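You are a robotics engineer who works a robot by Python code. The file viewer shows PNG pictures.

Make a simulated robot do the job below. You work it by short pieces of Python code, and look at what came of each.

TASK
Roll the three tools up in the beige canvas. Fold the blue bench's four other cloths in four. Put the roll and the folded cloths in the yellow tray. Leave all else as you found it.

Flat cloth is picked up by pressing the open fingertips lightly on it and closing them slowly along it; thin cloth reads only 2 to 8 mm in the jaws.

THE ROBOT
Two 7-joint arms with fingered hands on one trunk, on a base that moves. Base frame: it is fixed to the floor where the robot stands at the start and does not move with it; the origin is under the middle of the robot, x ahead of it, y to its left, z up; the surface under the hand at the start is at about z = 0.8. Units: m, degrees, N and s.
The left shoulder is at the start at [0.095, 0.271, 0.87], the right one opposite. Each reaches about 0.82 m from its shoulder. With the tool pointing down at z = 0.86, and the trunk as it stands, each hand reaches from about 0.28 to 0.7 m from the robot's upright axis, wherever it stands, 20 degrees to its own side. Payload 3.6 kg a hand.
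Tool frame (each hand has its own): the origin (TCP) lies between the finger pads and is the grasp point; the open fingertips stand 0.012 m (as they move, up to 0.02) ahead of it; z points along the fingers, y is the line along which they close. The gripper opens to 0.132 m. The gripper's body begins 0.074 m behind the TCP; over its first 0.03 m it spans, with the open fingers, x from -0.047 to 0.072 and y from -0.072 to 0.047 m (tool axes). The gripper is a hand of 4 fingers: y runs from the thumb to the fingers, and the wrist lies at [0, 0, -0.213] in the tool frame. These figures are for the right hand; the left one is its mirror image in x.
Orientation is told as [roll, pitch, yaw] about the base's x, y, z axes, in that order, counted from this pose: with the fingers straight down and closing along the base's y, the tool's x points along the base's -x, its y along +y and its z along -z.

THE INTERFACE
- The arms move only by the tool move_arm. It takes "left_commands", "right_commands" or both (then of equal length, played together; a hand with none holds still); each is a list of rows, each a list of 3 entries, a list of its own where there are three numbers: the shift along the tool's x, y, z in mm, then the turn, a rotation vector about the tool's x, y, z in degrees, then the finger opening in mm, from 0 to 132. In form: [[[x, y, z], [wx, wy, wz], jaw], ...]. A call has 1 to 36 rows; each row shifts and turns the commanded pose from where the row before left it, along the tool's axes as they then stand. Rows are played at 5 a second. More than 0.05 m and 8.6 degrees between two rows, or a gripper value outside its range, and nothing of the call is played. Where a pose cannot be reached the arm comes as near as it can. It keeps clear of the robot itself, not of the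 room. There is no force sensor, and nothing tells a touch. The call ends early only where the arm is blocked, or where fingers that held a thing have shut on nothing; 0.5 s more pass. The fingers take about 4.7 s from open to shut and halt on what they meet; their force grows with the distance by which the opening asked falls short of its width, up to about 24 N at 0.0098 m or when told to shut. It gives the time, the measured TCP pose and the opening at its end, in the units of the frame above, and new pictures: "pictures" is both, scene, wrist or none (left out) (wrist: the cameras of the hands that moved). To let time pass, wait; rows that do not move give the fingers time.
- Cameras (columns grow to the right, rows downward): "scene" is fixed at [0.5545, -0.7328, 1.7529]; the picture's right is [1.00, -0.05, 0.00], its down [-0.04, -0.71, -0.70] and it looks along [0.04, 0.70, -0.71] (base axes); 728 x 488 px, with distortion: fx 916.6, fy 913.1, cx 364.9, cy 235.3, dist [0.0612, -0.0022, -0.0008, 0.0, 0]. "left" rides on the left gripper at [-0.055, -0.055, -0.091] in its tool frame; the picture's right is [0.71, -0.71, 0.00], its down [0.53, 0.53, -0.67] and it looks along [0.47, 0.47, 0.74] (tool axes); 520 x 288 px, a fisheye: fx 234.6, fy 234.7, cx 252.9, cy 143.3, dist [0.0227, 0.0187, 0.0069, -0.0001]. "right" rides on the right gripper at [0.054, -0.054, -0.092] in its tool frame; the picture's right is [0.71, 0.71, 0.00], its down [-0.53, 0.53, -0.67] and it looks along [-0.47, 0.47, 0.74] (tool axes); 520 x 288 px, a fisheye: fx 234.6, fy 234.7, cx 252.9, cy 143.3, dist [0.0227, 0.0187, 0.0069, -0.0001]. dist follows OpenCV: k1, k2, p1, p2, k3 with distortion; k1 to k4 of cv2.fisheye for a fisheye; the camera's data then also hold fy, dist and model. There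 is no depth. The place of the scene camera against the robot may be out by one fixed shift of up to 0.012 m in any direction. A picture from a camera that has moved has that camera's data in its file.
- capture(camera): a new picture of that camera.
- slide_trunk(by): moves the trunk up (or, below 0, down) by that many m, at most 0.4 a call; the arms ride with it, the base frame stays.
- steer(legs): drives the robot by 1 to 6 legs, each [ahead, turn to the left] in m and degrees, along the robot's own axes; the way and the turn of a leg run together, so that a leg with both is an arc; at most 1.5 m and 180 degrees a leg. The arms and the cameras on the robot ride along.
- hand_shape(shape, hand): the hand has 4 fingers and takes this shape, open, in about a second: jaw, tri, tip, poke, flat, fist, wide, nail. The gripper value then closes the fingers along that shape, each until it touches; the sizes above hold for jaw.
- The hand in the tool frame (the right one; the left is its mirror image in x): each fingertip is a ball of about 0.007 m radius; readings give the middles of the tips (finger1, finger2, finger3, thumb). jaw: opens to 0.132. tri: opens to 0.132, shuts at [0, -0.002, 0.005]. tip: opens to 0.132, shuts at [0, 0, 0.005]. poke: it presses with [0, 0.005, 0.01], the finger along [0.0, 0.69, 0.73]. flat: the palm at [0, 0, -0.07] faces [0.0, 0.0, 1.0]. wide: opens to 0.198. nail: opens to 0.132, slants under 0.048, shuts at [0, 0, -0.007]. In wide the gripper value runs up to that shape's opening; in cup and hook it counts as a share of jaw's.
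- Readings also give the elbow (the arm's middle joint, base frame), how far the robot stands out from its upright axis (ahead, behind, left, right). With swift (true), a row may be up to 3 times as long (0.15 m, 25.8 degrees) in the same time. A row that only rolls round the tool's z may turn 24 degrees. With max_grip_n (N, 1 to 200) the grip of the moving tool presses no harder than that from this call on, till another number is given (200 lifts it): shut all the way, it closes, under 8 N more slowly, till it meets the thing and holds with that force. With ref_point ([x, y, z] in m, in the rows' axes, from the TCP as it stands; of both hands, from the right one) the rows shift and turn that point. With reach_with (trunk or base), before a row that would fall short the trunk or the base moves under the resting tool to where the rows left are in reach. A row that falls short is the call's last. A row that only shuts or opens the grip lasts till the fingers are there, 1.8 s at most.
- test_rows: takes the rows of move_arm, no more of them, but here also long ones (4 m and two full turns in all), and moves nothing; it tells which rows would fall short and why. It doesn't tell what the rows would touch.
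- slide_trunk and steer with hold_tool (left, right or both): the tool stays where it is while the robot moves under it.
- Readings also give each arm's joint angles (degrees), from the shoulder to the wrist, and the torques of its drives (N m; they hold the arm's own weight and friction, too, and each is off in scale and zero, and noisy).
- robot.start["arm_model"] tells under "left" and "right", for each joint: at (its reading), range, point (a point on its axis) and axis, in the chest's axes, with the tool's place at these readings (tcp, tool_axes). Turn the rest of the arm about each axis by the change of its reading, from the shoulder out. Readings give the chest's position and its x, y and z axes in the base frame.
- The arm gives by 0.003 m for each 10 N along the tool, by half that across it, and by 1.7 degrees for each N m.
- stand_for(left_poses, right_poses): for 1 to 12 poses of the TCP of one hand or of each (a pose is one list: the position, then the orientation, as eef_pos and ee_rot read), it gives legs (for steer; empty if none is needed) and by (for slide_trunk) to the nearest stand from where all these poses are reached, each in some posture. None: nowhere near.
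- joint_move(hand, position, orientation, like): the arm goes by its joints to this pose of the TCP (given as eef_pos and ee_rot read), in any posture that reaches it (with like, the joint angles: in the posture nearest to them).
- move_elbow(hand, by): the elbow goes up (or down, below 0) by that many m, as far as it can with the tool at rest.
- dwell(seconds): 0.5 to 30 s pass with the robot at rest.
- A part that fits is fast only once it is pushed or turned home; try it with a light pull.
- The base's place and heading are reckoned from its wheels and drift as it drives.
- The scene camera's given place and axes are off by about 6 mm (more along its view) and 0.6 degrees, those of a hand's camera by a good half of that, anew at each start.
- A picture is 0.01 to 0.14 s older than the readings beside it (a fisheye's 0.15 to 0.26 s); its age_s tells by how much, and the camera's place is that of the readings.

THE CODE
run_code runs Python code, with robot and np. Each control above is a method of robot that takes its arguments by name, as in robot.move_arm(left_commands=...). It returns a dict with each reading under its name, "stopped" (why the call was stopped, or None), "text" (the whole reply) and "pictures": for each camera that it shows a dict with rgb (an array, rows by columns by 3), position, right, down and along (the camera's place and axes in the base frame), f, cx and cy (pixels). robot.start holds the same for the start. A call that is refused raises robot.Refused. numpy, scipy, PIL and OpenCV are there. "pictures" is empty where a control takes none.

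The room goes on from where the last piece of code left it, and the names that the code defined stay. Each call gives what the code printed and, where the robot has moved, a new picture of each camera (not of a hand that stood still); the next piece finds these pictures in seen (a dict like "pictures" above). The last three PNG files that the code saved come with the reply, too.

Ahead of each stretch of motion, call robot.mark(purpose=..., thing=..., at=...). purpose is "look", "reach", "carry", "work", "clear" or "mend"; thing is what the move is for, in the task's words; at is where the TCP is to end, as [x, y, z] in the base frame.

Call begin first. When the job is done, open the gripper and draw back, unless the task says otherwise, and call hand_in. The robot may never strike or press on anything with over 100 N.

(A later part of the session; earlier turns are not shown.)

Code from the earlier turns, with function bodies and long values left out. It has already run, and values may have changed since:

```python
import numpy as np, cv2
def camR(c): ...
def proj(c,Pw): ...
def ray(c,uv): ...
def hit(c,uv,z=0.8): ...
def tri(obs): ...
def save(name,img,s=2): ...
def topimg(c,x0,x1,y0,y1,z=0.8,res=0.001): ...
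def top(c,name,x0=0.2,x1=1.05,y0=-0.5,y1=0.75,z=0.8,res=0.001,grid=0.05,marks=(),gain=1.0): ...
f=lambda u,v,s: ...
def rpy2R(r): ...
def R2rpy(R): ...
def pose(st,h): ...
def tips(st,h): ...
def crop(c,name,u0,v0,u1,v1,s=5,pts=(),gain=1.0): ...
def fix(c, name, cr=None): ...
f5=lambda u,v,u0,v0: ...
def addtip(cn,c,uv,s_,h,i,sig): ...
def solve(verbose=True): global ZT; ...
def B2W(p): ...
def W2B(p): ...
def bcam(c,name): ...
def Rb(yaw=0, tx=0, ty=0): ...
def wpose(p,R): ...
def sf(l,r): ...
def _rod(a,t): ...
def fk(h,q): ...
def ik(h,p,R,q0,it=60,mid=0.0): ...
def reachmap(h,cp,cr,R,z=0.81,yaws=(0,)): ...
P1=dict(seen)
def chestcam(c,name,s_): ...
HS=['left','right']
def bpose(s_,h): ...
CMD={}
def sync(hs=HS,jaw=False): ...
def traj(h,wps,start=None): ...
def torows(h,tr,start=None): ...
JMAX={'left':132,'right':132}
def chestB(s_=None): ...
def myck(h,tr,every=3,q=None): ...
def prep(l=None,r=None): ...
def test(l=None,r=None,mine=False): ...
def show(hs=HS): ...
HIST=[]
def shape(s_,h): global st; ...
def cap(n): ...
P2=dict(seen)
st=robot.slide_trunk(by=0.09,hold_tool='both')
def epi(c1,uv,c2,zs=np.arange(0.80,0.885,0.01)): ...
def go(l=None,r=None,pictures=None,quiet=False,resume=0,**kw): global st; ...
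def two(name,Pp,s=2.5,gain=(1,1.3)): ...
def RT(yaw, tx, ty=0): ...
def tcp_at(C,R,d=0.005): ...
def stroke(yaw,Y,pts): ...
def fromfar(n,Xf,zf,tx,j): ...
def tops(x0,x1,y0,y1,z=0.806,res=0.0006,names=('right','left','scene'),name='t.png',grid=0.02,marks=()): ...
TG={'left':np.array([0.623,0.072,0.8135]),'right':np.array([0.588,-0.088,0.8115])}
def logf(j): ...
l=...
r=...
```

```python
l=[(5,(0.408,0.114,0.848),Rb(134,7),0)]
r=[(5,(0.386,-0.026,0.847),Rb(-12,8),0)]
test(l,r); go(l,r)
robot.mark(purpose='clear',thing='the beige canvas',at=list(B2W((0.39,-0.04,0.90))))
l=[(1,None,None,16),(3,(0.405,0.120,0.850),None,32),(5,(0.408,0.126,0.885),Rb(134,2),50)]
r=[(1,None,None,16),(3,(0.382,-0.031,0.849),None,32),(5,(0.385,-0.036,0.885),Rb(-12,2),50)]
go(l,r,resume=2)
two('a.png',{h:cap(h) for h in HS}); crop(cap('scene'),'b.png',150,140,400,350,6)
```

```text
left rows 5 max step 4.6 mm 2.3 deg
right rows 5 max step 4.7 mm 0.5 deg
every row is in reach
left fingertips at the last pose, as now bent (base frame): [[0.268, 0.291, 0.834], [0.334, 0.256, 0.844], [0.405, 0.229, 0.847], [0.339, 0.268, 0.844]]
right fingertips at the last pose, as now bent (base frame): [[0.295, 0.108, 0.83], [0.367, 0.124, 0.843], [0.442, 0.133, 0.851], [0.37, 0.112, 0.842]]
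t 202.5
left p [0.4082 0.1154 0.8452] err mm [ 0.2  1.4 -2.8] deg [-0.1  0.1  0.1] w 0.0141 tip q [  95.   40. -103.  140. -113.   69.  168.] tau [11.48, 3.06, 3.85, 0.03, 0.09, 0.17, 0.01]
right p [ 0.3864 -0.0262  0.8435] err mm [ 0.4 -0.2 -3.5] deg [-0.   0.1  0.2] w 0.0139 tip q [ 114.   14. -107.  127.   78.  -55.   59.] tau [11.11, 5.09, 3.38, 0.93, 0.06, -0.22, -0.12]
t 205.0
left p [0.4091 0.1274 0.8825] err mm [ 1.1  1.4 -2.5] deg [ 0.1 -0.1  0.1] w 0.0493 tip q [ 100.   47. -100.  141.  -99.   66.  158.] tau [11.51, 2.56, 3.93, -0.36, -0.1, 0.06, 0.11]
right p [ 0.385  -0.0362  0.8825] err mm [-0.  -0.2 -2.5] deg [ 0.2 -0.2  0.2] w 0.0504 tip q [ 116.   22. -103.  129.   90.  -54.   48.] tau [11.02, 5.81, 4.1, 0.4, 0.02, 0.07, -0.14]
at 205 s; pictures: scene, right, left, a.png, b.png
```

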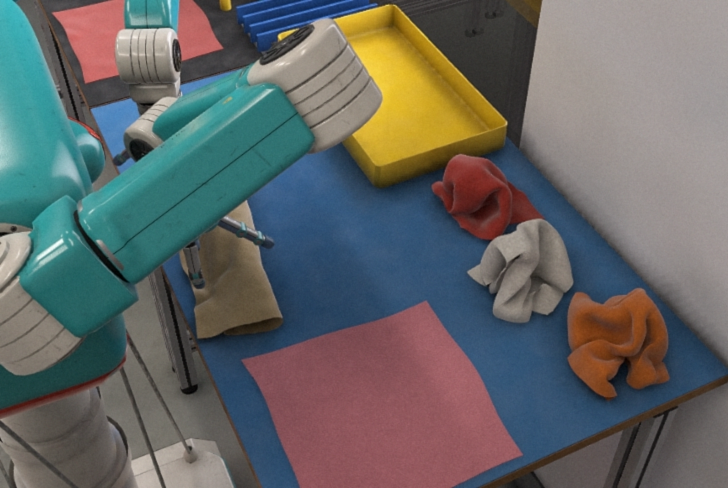

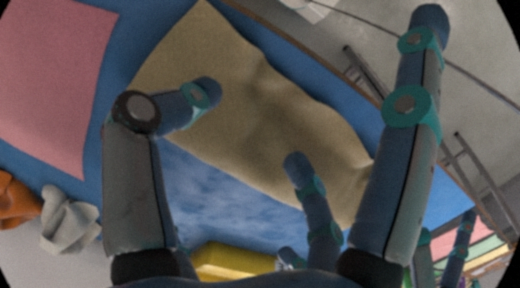

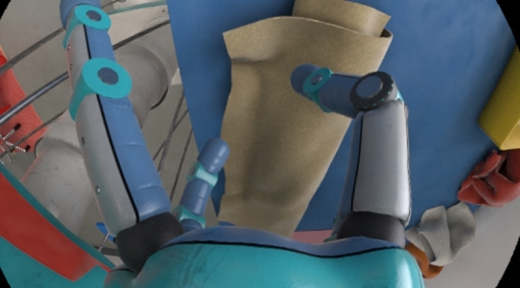

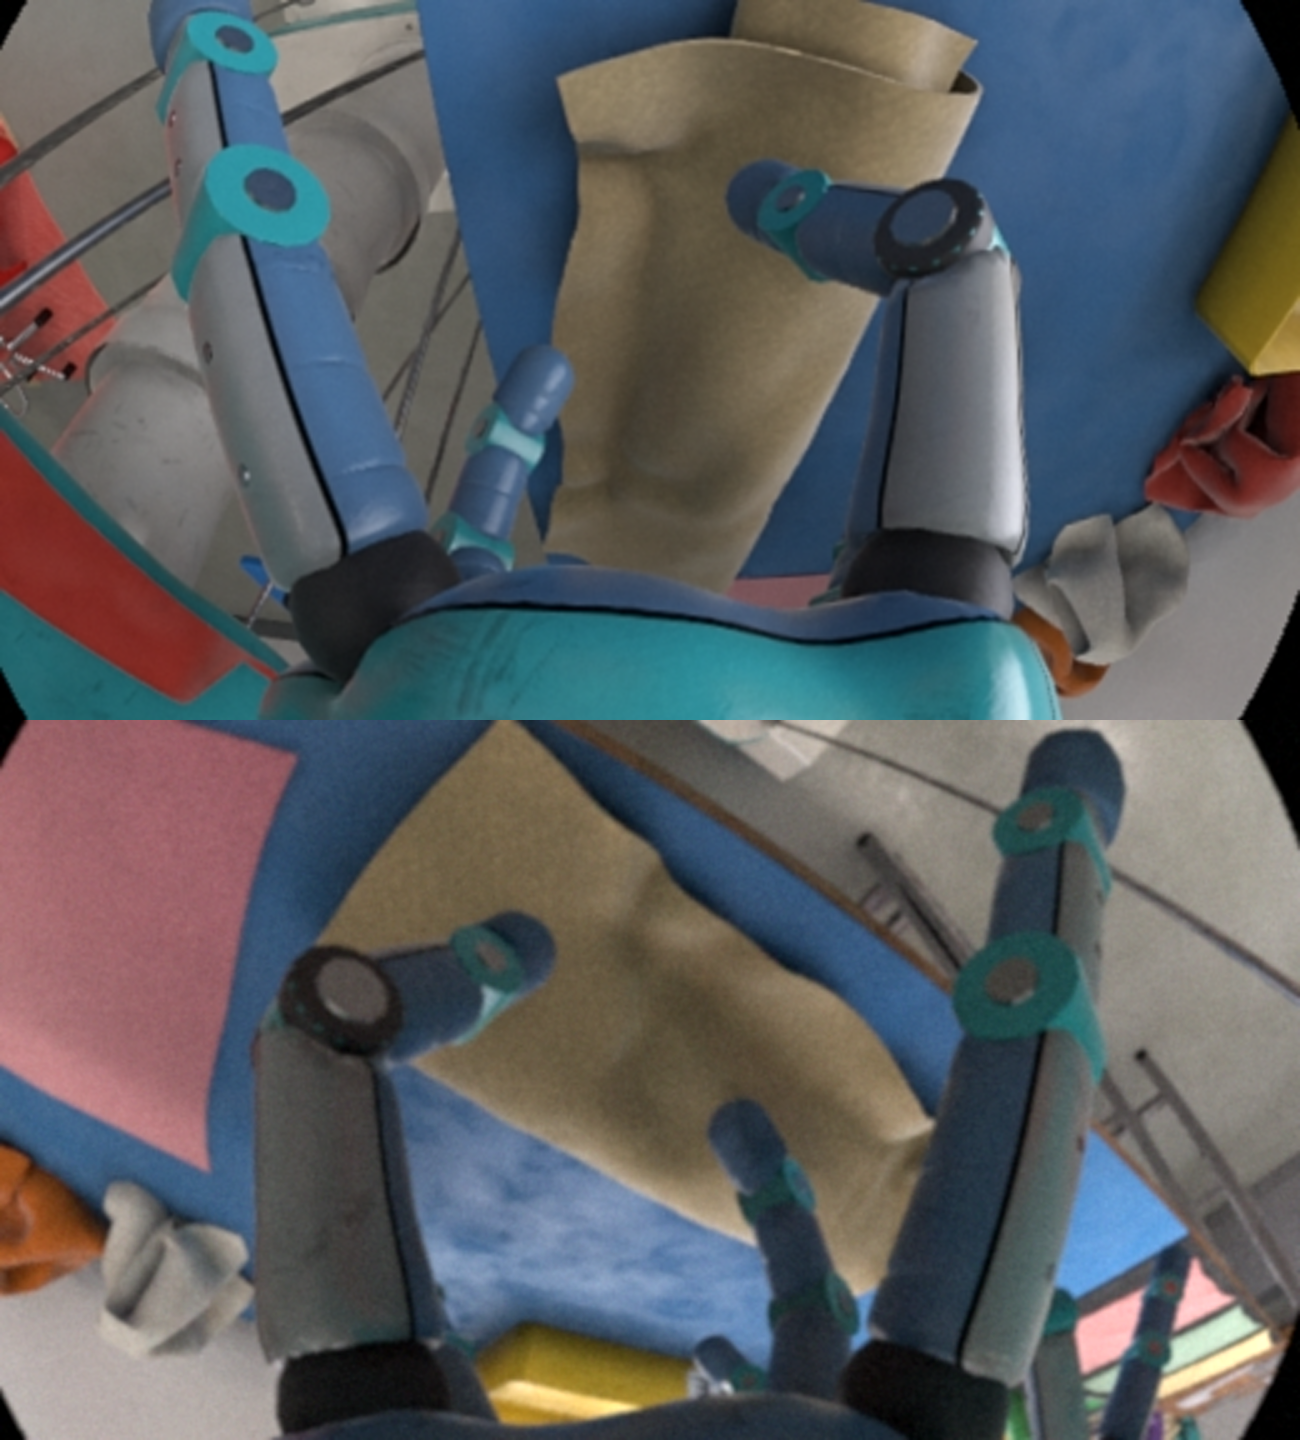

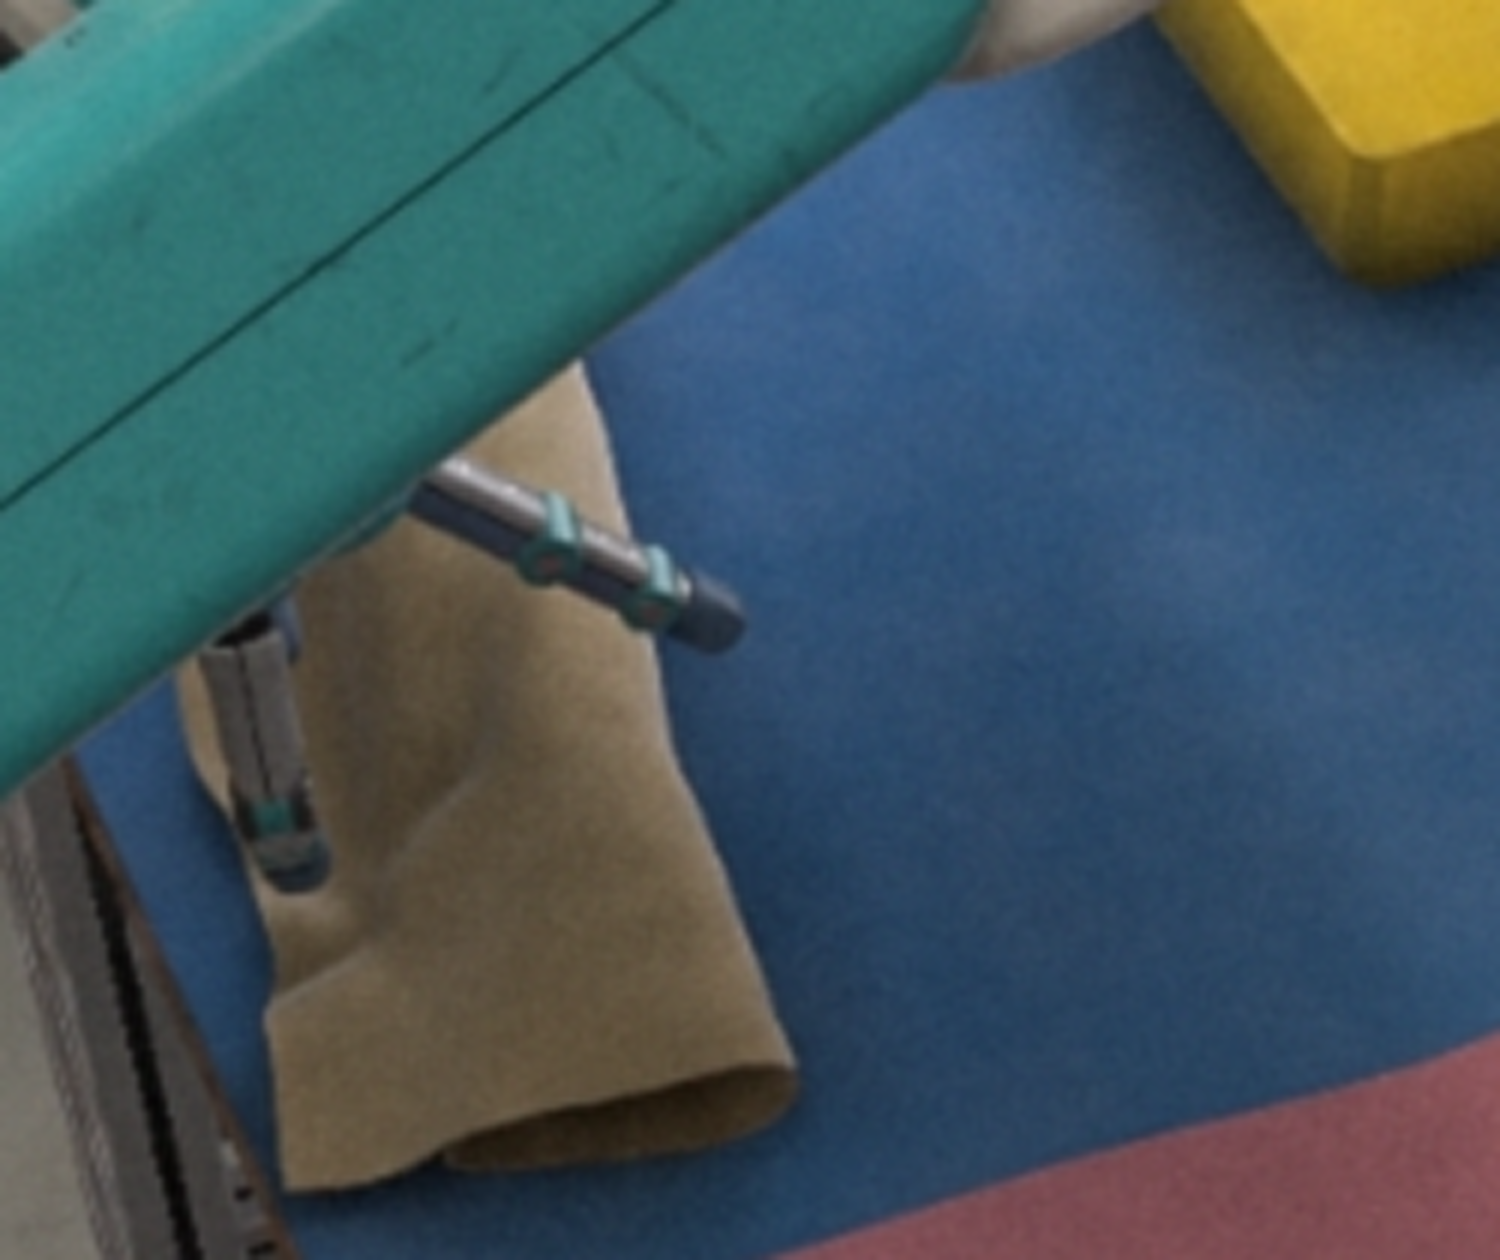

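```python
tops(0.33,0.58,-0.17,0.22,z=0.82,res=0.0005)
sB=bcam(P1['scene'],'scene'); r2=bcam(P2['right'],'right'); l1=bcam(P1['left'],'left'); r1=bcam(P1['right'],'right')
print('far-right rim',tri([(sB,f(1268,305,2.5)),(r2,f(685,485,3)),(r1,f(868,645,3))]))
print('far-left rim',tri([(sB,f(985,13,2.5)),(r2,f(948,642,3)),(l1,f(234,275,3))]))
print('near-left rim',tri([(sB,f(697,87,2.5)),(l1,f(460,340,3))]))
for z in (0.855,0.86):
    print([np.round(hit(sB,f(*uv,2.5),z),3) for uv in [(697,87),(985,13),(1268,305),(943,415)]])
print([np.round(hit(sB,f(*uv,2.5),0.804),3) for uv in [(735,130),(985,68),(1225,322)]],np.round(hit(sB,f(945,468,2.5),0.801),3))
```

```text
far-right rim (array([0.9184, 0.0665, 0.8608]), [0.001557925065091511, 0.006943559685353674, 0.006091388891105246])
far-left rim (array([0.9165, 0.4699, 0.8519]), [0.005602962792660437, 0.006801798562051588, 0.0015150792073365055])
near-left rim (array([0.6853, 0.4529, 0.8599]), [0.003114445456062987, 0.003116706050756817])
[array([0.69 , 0.458, 0.855]), array([0.918, 0.46 , 0.855]), array([0.925, 0.073, 0.855]), array([0.694, 0.064, 0.855])]
[array([0.688, 0.451, 0.86 ]), array([0.914, 0.453, 0.86 ]), array([0.921, 0.068, 0.86 ]), array([0.692, 0.059, 0.86 ])]
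[array([0.721, 0.47 , 0.804]), array([0.922, 0.466, 0.804]), array([0.929, 0.124, 0.804])] [0.701 0.075 0.801]
at 205 s; pictures: t.png
```

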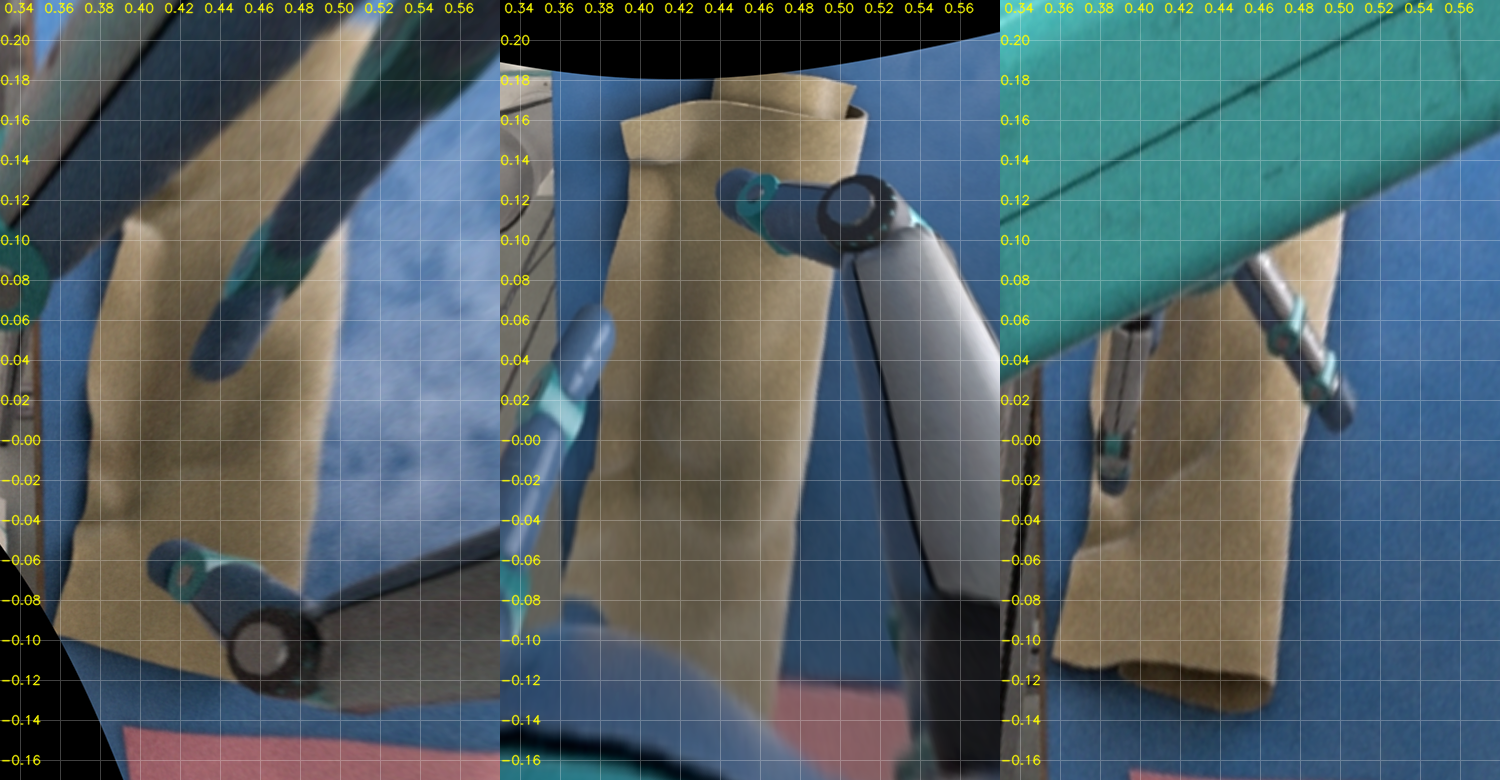

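```python
robot.mark(purpose='reach',thing='the roll',at=list(B2W((0.456,0.04,0.819))))
shape('jaw','left')
l=[(3,(0.418,0.122,0.89),None,132),(8,(0.455,0.042,0.885),Rb(125),120),(6,(0.456,0.040,0.8195),None,None)]
r=[(5,(0.41,-0.11,0.905),Rb(-9),56),(12,(0.425,-0.355,0.90),Rb(0),70)]
test(l,r)
go(l,r,resume=2)
two('a.png',{h:cap(h) for h in HS})
```

```text
left jaw 0.1311 [[-0.0743, 0.0001, 0.0045], [-0.0001, 0.0719, 0.0056], [0.0742, 0.0003, 0.0051], [0.0, -0.0713, 0.0067]]
left rows 17 max step 15.4 mm 1.4 deg
right rows 17 max step 24.7 mm 0.8 deg
right hand would fall short: row 11, 13 (row 11: joint 3, 4 at its end (1 is at the shoulder); short by 0.013 m and 0.0 degrees; another posture of the arm reaches the last pose; with reach_with the robot looks for a place from which the rows are in reach)
left fingertips at the last pose, as now bent (base frame): [[0.345, 0.25, 0.812], [0.368, 0.149, 0.81], [0.47, 0.169, 0.811], [0.446, 0.269, 0.811]]
right fingertips at the last pose, as now bent (base frame): [[0.442, -0.204, 0.903], [0.515, -0.14, 0.892], [0.616, -0.134, 0.907], [0.539, -0.2, 0.892]]
t 209.2
left p [0.4553 0.0438 0.8817] err mm [-0.7  3.8 62.2] deg [-0.2 -0.1 -0. ] w 0.1188 jaw q [101.  33. -96. 121. -89.  66. 141.] tau [12.63, 3.2, 4.93, -1.39, 0.04, 0.11, 0.04]
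right p [ 0.4217 -0.2324  0.9004] err mm [ -3.3 122.6   0.4] deg [-0.1  0.3 -4.6] w 0.0623 tip q [ 136.   47. -147.  144.   91.  -26.   10.] tau [9.65, 1.37, 1.85, 0.16, 0.05, -0.13, -0.06]
at 209 s; pictures: scene, right, left, a.png
```

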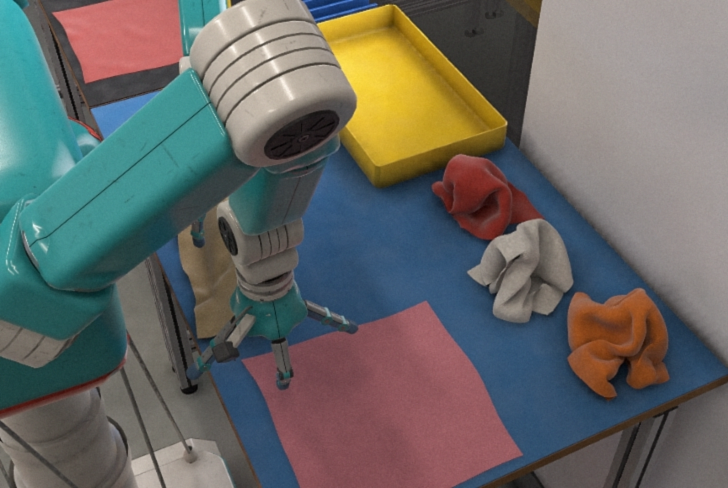

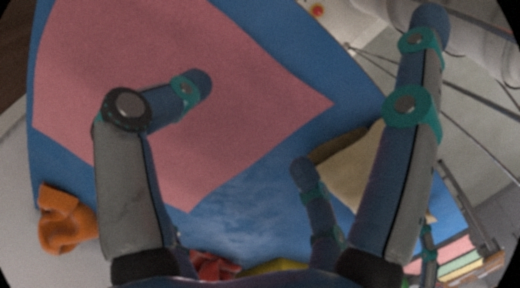

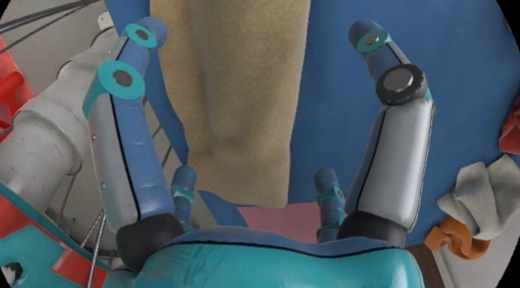

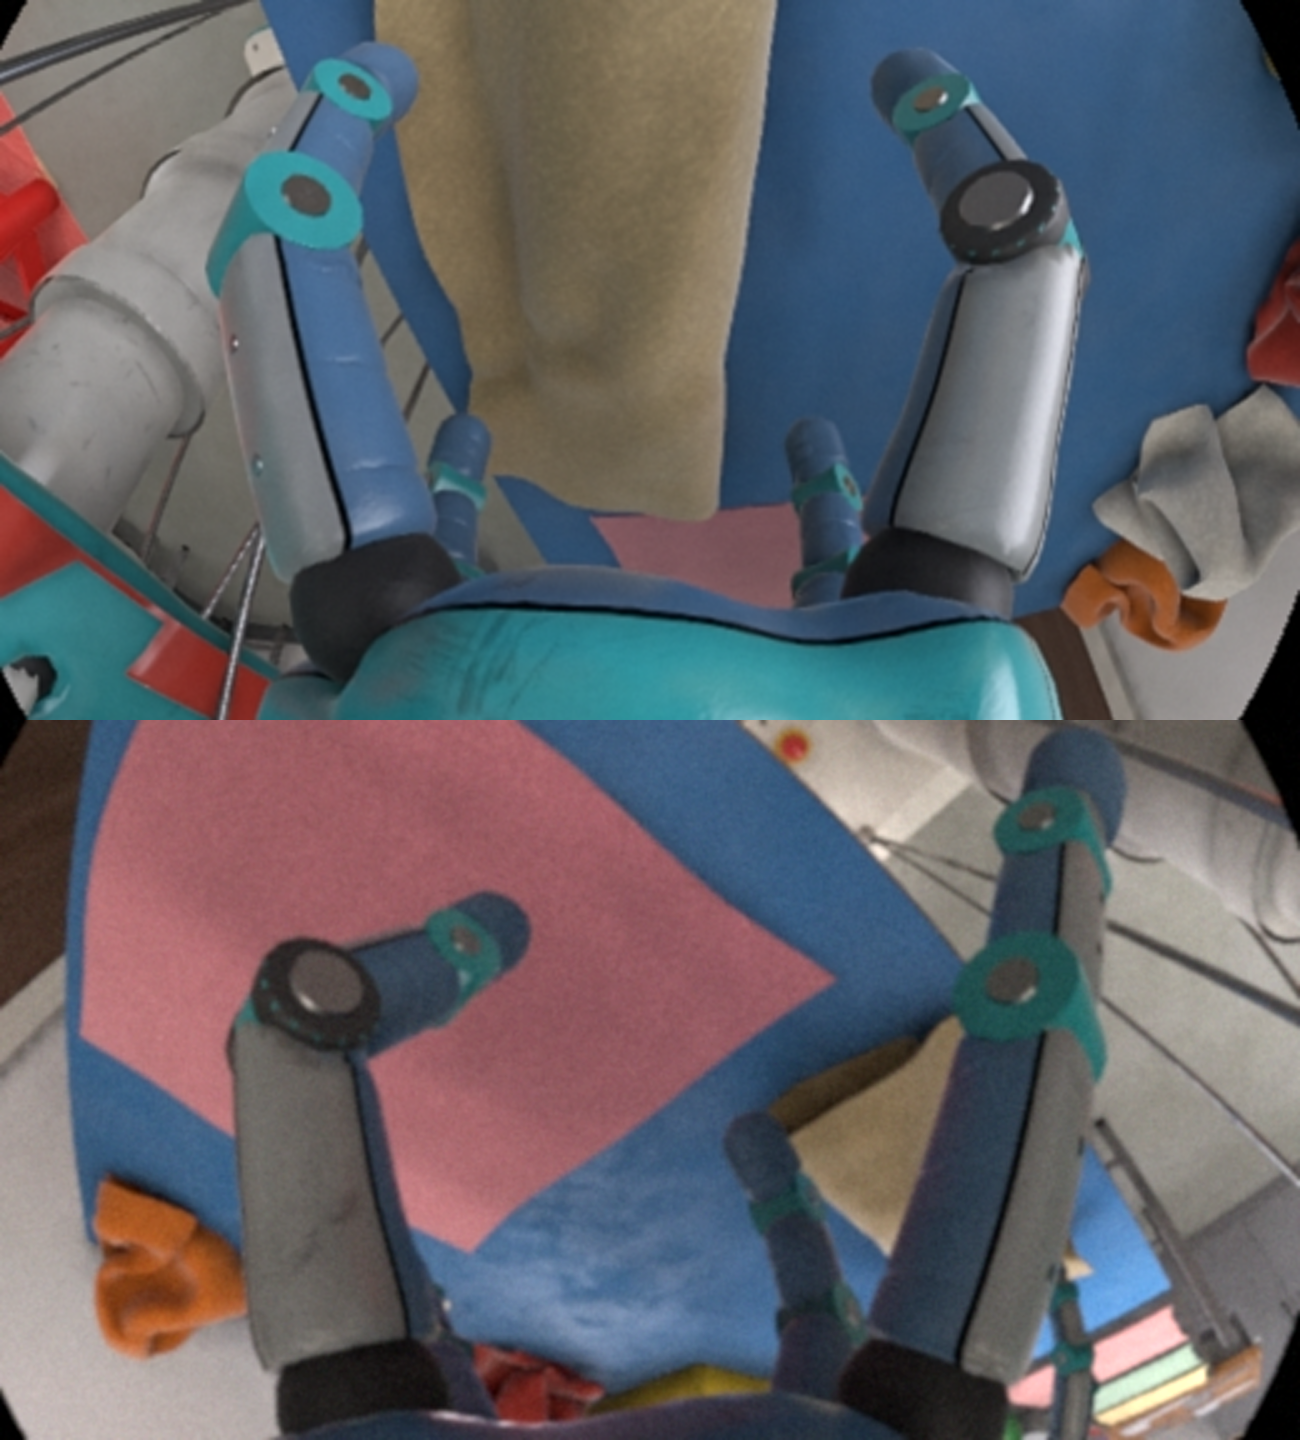

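```python
import inspect, os
print(st['text'][:700])
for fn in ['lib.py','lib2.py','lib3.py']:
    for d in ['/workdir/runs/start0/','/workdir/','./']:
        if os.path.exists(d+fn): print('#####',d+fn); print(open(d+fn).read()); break
print(os.getcwd(), os.listdir('.')[:50])
sync(jaw=True); show()
```

```text
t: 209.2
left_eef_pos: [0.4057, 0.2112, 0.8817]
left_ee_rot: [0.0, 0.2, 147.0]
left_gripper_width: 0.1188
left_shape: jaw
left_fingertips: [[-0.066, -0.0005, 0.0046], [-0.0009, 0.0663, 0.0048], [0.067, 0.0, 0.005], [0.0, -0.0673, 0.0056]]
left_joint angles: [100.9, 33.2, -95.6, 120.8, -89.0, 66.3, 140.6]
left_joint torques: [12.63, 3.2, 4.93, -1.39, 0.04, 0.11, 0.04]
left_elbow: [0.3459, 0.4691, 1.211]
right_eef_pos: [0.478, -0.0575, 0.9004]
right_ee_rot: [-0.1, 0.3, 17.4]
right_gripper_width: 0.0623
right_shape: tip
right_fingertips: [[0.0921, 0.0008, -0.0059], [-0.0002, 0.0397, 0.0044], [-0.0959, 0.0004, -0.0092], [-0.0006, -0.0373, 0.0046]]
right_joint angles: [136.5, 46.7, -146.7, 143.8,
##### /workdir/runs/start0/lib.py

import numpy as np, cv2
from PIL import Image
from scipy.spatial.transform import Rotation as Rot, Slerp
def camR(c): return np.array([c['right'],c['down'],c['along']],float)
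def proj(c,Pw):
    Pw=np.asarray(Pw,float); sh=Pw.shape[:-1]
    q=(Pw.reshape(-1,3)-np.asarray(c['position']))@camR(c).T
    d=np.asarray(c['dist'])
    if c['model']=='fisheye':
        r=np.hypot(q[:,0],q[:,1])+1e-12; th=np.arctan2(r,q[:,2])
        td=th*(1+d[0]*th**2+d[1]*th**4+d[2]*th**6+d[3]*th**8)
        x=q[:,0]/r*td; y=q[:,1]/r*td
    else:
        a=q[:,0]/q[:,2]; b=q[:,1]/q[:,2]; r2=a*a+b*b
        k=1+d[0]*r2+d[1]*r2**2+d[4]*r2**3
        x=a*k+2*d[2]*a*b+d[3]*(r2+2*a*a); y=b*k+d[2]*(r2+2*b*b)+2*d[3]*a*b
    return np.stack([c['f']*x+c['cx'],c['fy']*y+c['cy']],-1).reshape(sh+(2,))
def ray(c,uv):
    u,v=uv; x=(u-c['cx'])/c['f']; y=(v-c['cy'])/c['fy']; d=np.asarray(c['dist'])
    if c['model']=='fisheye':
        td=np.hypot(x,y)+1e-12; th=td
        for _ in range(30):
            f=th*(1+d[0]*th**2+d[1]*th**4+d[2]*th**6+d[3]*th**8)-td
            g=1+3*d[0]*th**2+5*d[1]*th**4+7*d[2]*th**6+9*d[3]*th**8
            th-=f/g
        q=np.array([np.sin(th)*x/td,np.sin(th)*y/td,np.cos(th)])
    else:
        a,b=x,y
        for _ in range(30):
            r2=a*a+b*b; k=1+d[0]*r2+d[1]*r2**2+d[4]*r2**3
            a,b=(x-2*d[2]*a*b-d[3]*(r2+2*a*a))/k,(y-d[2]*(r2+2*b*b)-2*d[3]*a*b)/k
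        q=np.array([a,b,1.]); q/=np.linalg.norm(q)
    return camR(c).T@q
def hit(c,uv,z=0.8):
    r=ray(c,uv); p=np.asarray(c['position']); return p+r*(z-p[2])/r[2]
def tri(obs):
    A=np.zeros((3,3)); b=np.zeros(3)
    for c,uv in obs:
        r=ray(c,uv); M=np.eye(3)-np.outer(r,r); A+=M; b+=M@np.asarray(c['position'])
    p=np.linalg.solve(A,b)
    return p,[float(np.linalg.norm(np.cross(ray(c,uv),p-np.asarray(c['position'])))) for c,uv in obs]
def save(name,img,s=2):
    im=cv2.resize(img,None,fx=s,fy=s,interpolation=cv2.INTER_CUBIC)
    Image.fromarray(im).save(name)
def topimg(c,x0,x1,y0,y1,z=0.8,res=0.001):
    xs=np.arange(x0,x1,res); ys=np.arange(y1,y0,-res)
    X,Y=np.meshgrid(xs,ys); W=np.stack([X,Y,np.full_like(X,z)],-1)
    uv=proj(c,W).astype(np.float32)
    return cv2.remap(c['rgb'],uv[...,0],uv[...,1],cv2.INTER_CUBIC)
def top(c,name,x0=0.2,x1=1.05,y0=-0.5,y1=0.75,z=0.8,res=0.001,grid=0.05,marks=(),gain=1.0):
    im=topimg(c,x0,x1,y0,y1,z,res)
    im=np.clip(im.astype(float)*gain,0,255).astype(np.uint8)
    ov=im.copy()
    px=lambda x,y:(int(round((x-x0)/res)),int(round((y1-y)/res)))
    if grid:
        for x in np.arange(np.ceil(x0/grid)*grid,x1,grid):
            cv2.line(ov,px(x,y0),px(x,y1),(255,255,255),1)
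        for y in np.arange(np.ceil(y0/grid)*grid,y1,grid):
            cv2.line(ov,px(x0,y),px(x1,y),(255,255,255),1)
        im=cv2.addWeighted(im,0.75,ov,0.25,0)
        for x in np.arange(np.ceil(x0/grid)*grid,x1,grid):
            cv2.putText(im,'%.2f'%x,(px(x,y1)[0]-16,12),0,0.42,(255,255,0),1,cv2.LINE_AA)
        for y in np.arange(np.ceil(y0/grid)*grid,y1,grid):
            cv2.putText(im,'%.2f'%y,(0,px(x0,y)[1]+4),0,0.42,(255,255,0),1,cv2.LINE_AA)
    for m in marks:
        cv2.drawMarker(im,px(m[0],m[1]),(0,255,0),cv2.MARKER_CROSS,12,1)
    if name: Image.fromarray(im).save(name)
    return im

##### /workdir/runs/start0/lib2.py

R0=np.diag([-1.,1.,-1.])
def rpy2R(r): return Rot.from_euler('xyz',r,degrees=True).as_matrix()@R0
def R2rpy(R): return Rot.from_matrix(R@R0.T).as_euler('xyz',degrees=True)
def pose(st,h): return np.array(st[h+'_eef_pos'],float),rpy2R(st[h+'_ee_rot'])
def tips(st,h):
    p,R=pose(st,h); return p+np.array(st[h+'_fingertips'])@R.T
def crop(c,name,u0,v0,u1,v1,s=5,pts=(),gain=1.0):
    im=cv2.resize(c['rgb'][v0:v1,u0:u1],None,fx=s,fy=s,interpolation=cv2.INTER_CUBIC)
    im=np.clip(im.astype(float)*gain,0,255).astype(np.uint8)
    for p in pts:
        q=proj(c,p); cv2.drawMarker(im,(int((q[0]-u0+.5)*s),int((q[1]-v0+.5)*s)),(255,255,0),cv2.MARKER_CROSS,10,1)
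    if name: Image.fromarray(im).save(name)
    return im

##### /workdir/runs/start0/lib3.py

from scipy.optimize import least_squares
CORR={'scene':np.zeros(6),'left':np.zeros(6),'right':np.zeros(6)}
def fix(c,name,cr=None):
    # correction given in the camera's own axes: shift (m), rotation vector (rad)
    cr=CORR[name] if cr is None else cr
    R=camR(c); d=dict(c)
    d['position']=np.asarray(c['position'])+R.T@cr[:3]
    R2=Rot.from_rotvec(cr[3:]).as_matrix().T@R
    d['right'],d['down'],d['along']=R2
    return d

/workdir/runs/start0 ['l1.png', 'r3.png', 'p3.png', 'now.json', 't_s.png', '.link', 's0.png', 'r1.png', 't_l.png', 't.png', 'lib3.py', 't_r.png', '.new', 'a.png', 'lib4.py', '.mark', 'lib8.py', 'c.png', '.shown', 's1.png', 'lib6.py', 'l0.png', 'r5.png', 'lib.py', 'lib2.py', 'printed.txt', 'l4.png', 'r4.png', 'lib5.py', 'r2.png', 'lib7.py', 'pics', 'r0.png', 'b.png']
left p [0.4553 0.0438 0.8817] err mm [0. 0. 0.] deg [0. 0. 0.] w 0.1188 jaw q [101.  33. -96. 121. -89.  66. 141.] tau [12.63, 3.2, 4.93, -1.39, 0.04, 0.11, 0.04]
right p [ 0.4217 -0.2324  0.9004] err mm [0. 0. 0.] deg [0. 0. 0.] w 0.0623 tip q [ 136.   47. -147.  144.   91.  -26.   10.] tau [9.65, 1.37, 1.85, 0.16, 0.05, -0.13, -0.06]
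at 209 s; pictures: none, as the robot has not moved
```

```python
print(st['text'][700:])
S=cap('scene'); L=cap('left'); Rr=cap('right')
save('a.png',S['rgb'],2)
two('b.png',{'left':L,'right':Rr})
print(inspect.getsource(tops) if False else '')
tops(0.33,0.97,-0.46,0.48,z=0.805,res=0.001,names=['scene'])
```

```text
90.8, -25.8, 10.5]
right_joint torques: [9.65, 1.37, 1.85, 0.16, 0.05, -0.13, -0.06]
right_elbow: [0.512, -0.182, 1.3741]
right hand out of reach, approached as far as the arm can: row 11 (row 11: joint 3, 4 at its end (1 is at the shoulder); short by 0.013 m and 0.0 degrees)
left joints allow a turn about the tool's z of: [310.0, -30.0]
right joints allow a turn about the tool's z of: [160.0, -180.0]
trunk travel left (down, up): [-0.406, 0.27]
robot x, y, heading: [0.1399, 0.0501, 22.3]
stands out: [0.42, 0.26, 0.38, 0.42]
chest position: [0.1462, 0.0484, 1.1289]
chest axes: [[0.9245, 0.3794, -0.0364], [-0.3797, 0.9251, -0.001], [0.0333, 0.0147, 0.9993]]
at 209 s; pictures: a.png, b.png, t.png
```

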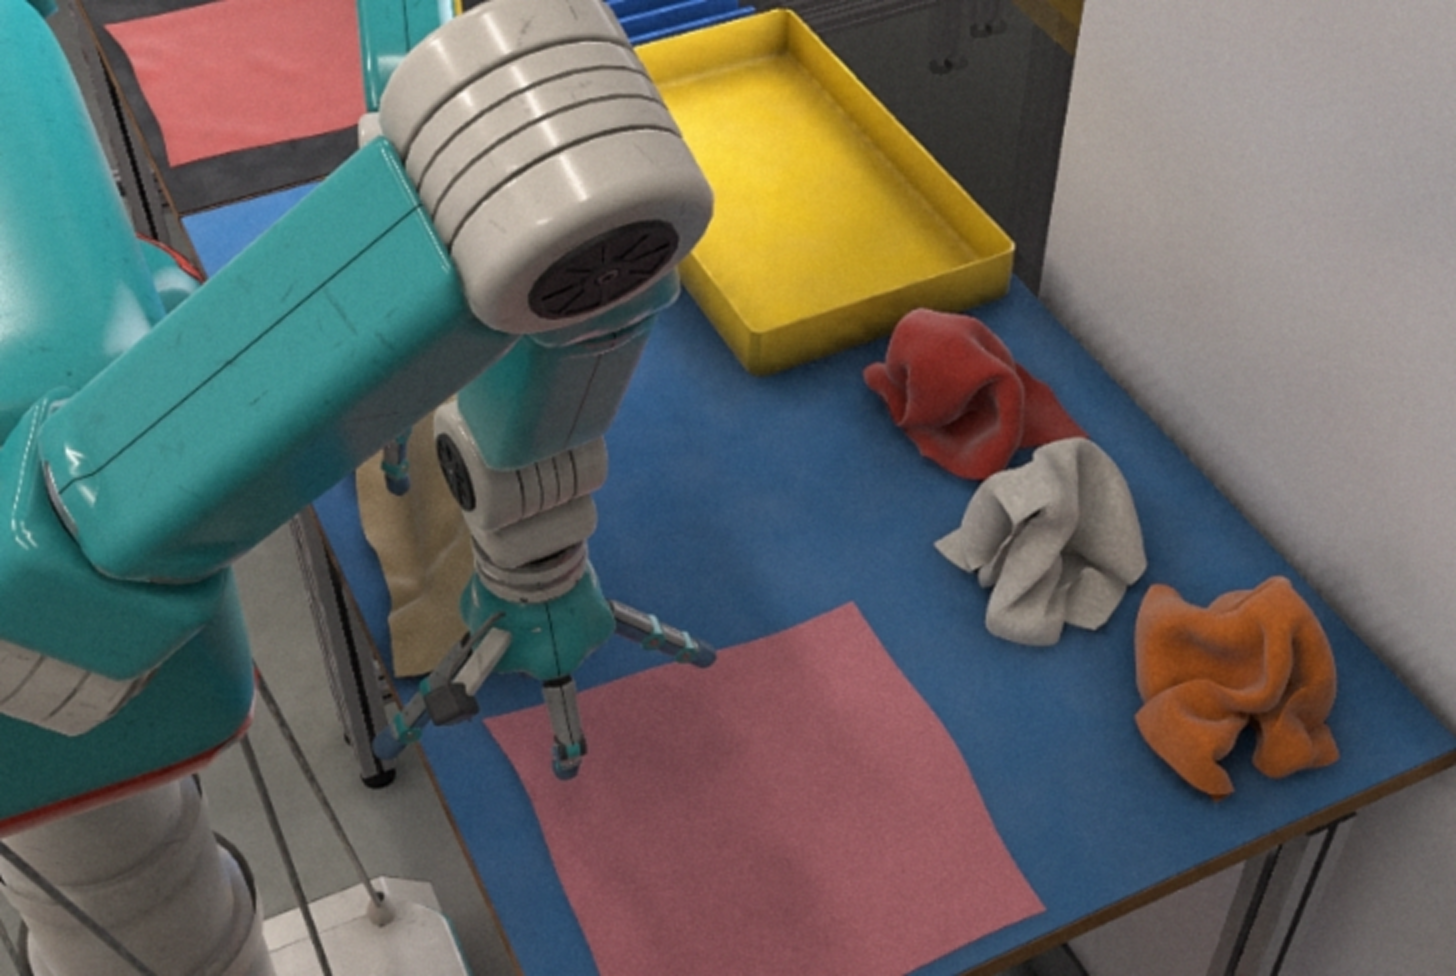

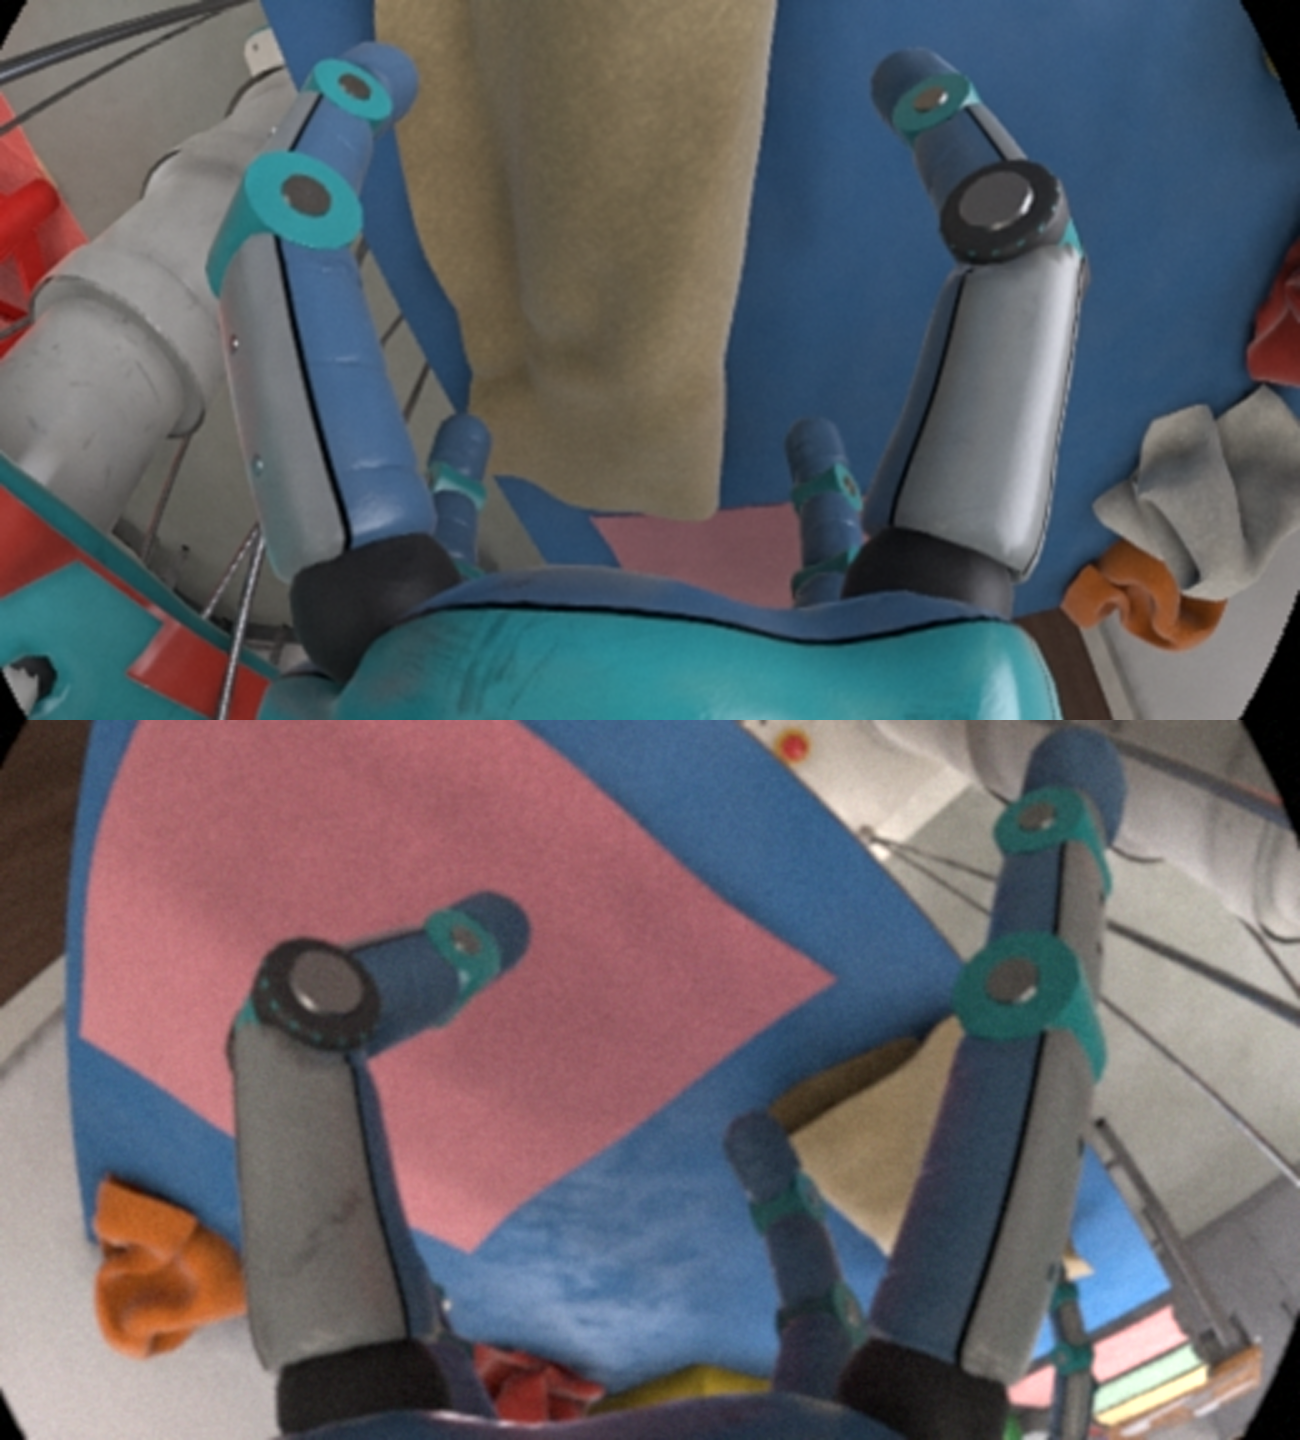

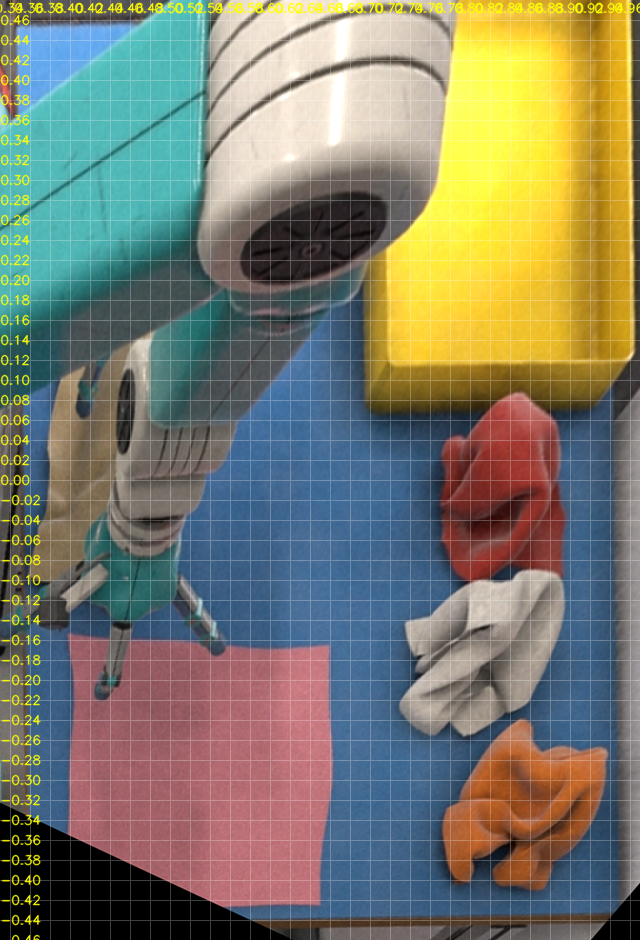

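```python
src='''
import re
def go(l=None,r=None,pictures=None,quiet=False,resume=0,**kw):
    global st
    tr,n=prep(l,r); a=0
    while a<n:
        k=int(np.ceil((n-a)/36)); b=a+int(np.ceil((n-a)/k))
        rows={h:torows(h,tr[h][a:b]) for h in tr}
        if not kw.get('swift'):
            for h in rows:
                for x in rows[h]:
                    assert np.linalg.norm(x[0])<=50 and np.linalg.norm(x[1])<=8.6,('step',h,x)
        o=robot.move_arm(**{h+'_commands':rows[h] for h in rows},pictures=(pictures if (pictures and b==n) else 'none'),**kw)
        st=o; HIST.append(o)
        m2=re.search(r'out of reach[^\\n]*?row (\\d+)[^\\n]*',o['text'])
        if m2:
            i=a+int(m2.group(1)); print('FELL SHORT at',i,'of',n,':',m2.group(0))
            for h in tr: CMD[h][2]=float(np.clip(tr[h][min(i,n)-1][2],0,JMAX[h]))
            sync(list(tr)); show(list(tr)); raise RuntimeError('short')
        if o['stopped']:
            m=re.search(r'row (\\d+)',o['stopped']); i=a+int(m.group(1)) if m else b
            print('STOPPED at',i,'of',n,':',o['stopped'])
            for h in tr: CMD[h][2]=float(np.clip(tr[h][min(i,n)-1][2],0,JMAX[h]))
            sync(list(tr))
            if resume>0 and 'left the tool' in o['stopped']:
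                resume-=1; a=min(i,n-1); continue
            show(list(tr)); raise RuntimeError('stopped')
        for h in tr: CMD[h]=[tr[h][b-1][0],tr[h][b-1][1],float(np.clip(tr[h][b-1][2],0,JMAX[h]))]
        a=b
    if not quiet: print('t',st['t']); show(list(tr))
    return o
def test(l=None,r=None,mine=False,verbose=True):
    tr,n=prep(l,r); rows={h:torows(h,tr[h]) for h in tr}
    for h in rows:
        if verbose: print(h,'rows',n,'max step %.1f mm %.1f deg'%(max(np.linalg.norm(x[0]) for x in rows[h]),max(np.linalg.norm(x[1]) for x in rows[h])))
        if mine: myck(h,tr[h])
    k=int(np.ceil(n/36)); idx=list(range(n-1,-1,-k))[::-1]
    o=robot.test_rows(**{h+'_commands':torows(h,[tr[h][i] for i in idx]) for h in tr})
    if verbose: print(o['text'])
    return o['text']
def mark(purpose,thing,p): robot.mark(purpose=purpose,thing=thing,at=[float(x) for x in B2W(p)])
'''
open('lib9.py','w').write(src); exec(src)
# check tips on picture first
p=np.array([0.456,0.040,0.8195]); R=Rb(125)
for r_ in (0.067,0.022):
    T=[p+R@np.array(v)*1 for v in ([r_,0,.005],[-r_,0,.005],[0,r_,.005],[0,-r_,.005])]
    print(np.round(T,3))
T=[p+R@np.array(v)*1 for v in ([.067,0,.005],[-.067,0,.005],[0,.067,.005],[0,-.067,.005])]
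top(L,'t.png',0.33,0.58,-0.16,0.2,z=0.812,res=0.0004,grid=0.02,marks=T)
print(test(l=[(6,p,R,120)]))
```

```text
[[ 0.494 -0.015  0.814]
 [ 0.418  0.095  0.814]
 [ 0.401  0.002  0.814]
 [ 0.511  0.078  0.814]]
[[0.469 0.022 0.814]
 [0.443 0.058 0.814]
 [0.438 0.027 0.814]
 [0.474 0.053 0.814]]
left rows 6 max step 13.0 mm 0.0 deg
every row is in reach
left fingertips at the last pose, as now bent (base frame): [[0.352, 0.244, 0.815], [0.372, 0.152, 0.815], [0.464, 0.171, 0.815], [0.444, 0.264, 0.815]]
every row is in reach
left fingertips at the last pose, as now bent (base frame): [[0.352, 0.244, 0.815], [0.372, 0.152, 0.815], [0.464, 0.171, 0.815], [0.444, 0.264, 0.815]]
at 209 s; pictures: scene, t.png
```

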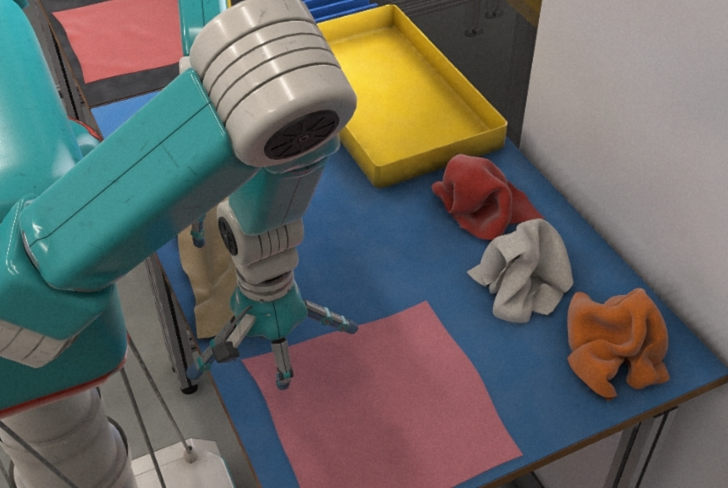

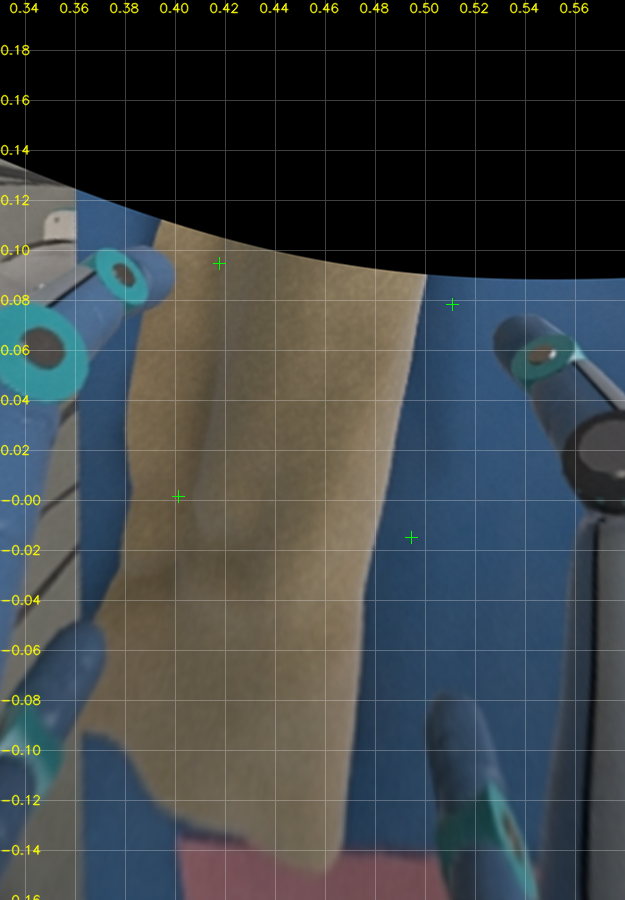

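```python
p=np.array([0.4545,0.040,0.8195]); R=Rb(125)
mark('reach','the roll of tools in the beige canvas',p)
go(l=[(3,[0.4548,0.041,0.848],R,130),(4,p,R,130)],quiet=True)
go(l=[(16,p,R,45)],max_grip_n=10,pictures='wrist')
print(st['left_fingertips'])
```

```text
t 218.2
left p [0.4547 0.0401 0.8198] err mm [0.2 0.1 0.3] deg [0.  0.  0.1] w 0.0495 jaw q [  95.   28. -101.  117.  -98.   63.  143.] tau [13.17, 3.68, 5.16, -0.61, -0.13, 0.05, 0.07]
[[-0.0332, 0.0001, 0.0051], [0.0008, 0.0271, 0.0041], [0.033, 0.0, 0.0052], [-0.0002, -0.0289, 0.0035]]
at 218 s; pictures: scene, left
```

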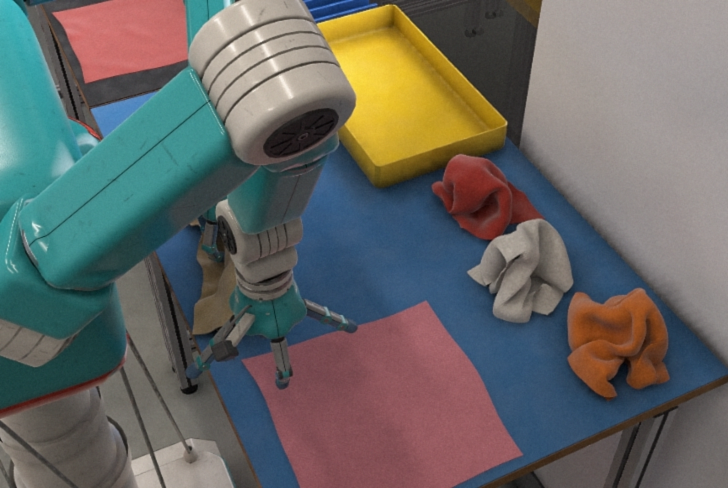

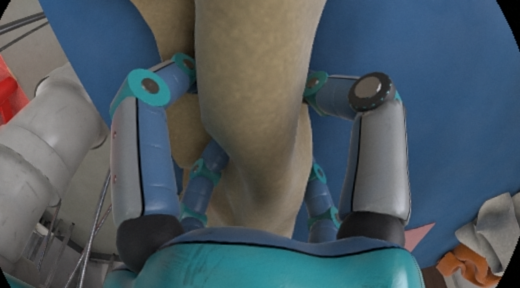

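```python
go(l=[(5,p,R,30),(2,p,R,30)],max_grip_n=10)
print(st['left_fingertips'])
L=cap('left'); Rr=cap('right'); two('b.png',{'left':L,'right':Rr})
```

```text
t 219.8
left p [0.4549 0.0401 0.8198] err mm [0.4 0.1 0.3] deg [0.  0.  0.1] w 0.0491 jaw q [  95.   28. -101.  117.  -98.   63.  143.] tau [13.54, 3.15, 5.04, -0.7, -0.14, 0.09, 0.09]
[[-0.0332, 0.0001, 0.0051], [0.0008, 0.0271, 0.0041], [0.033, 0.0, 0.0052], [-0.0005, -0.028, 0.0043]]
at 220 s; pictures: scene, b.png
```

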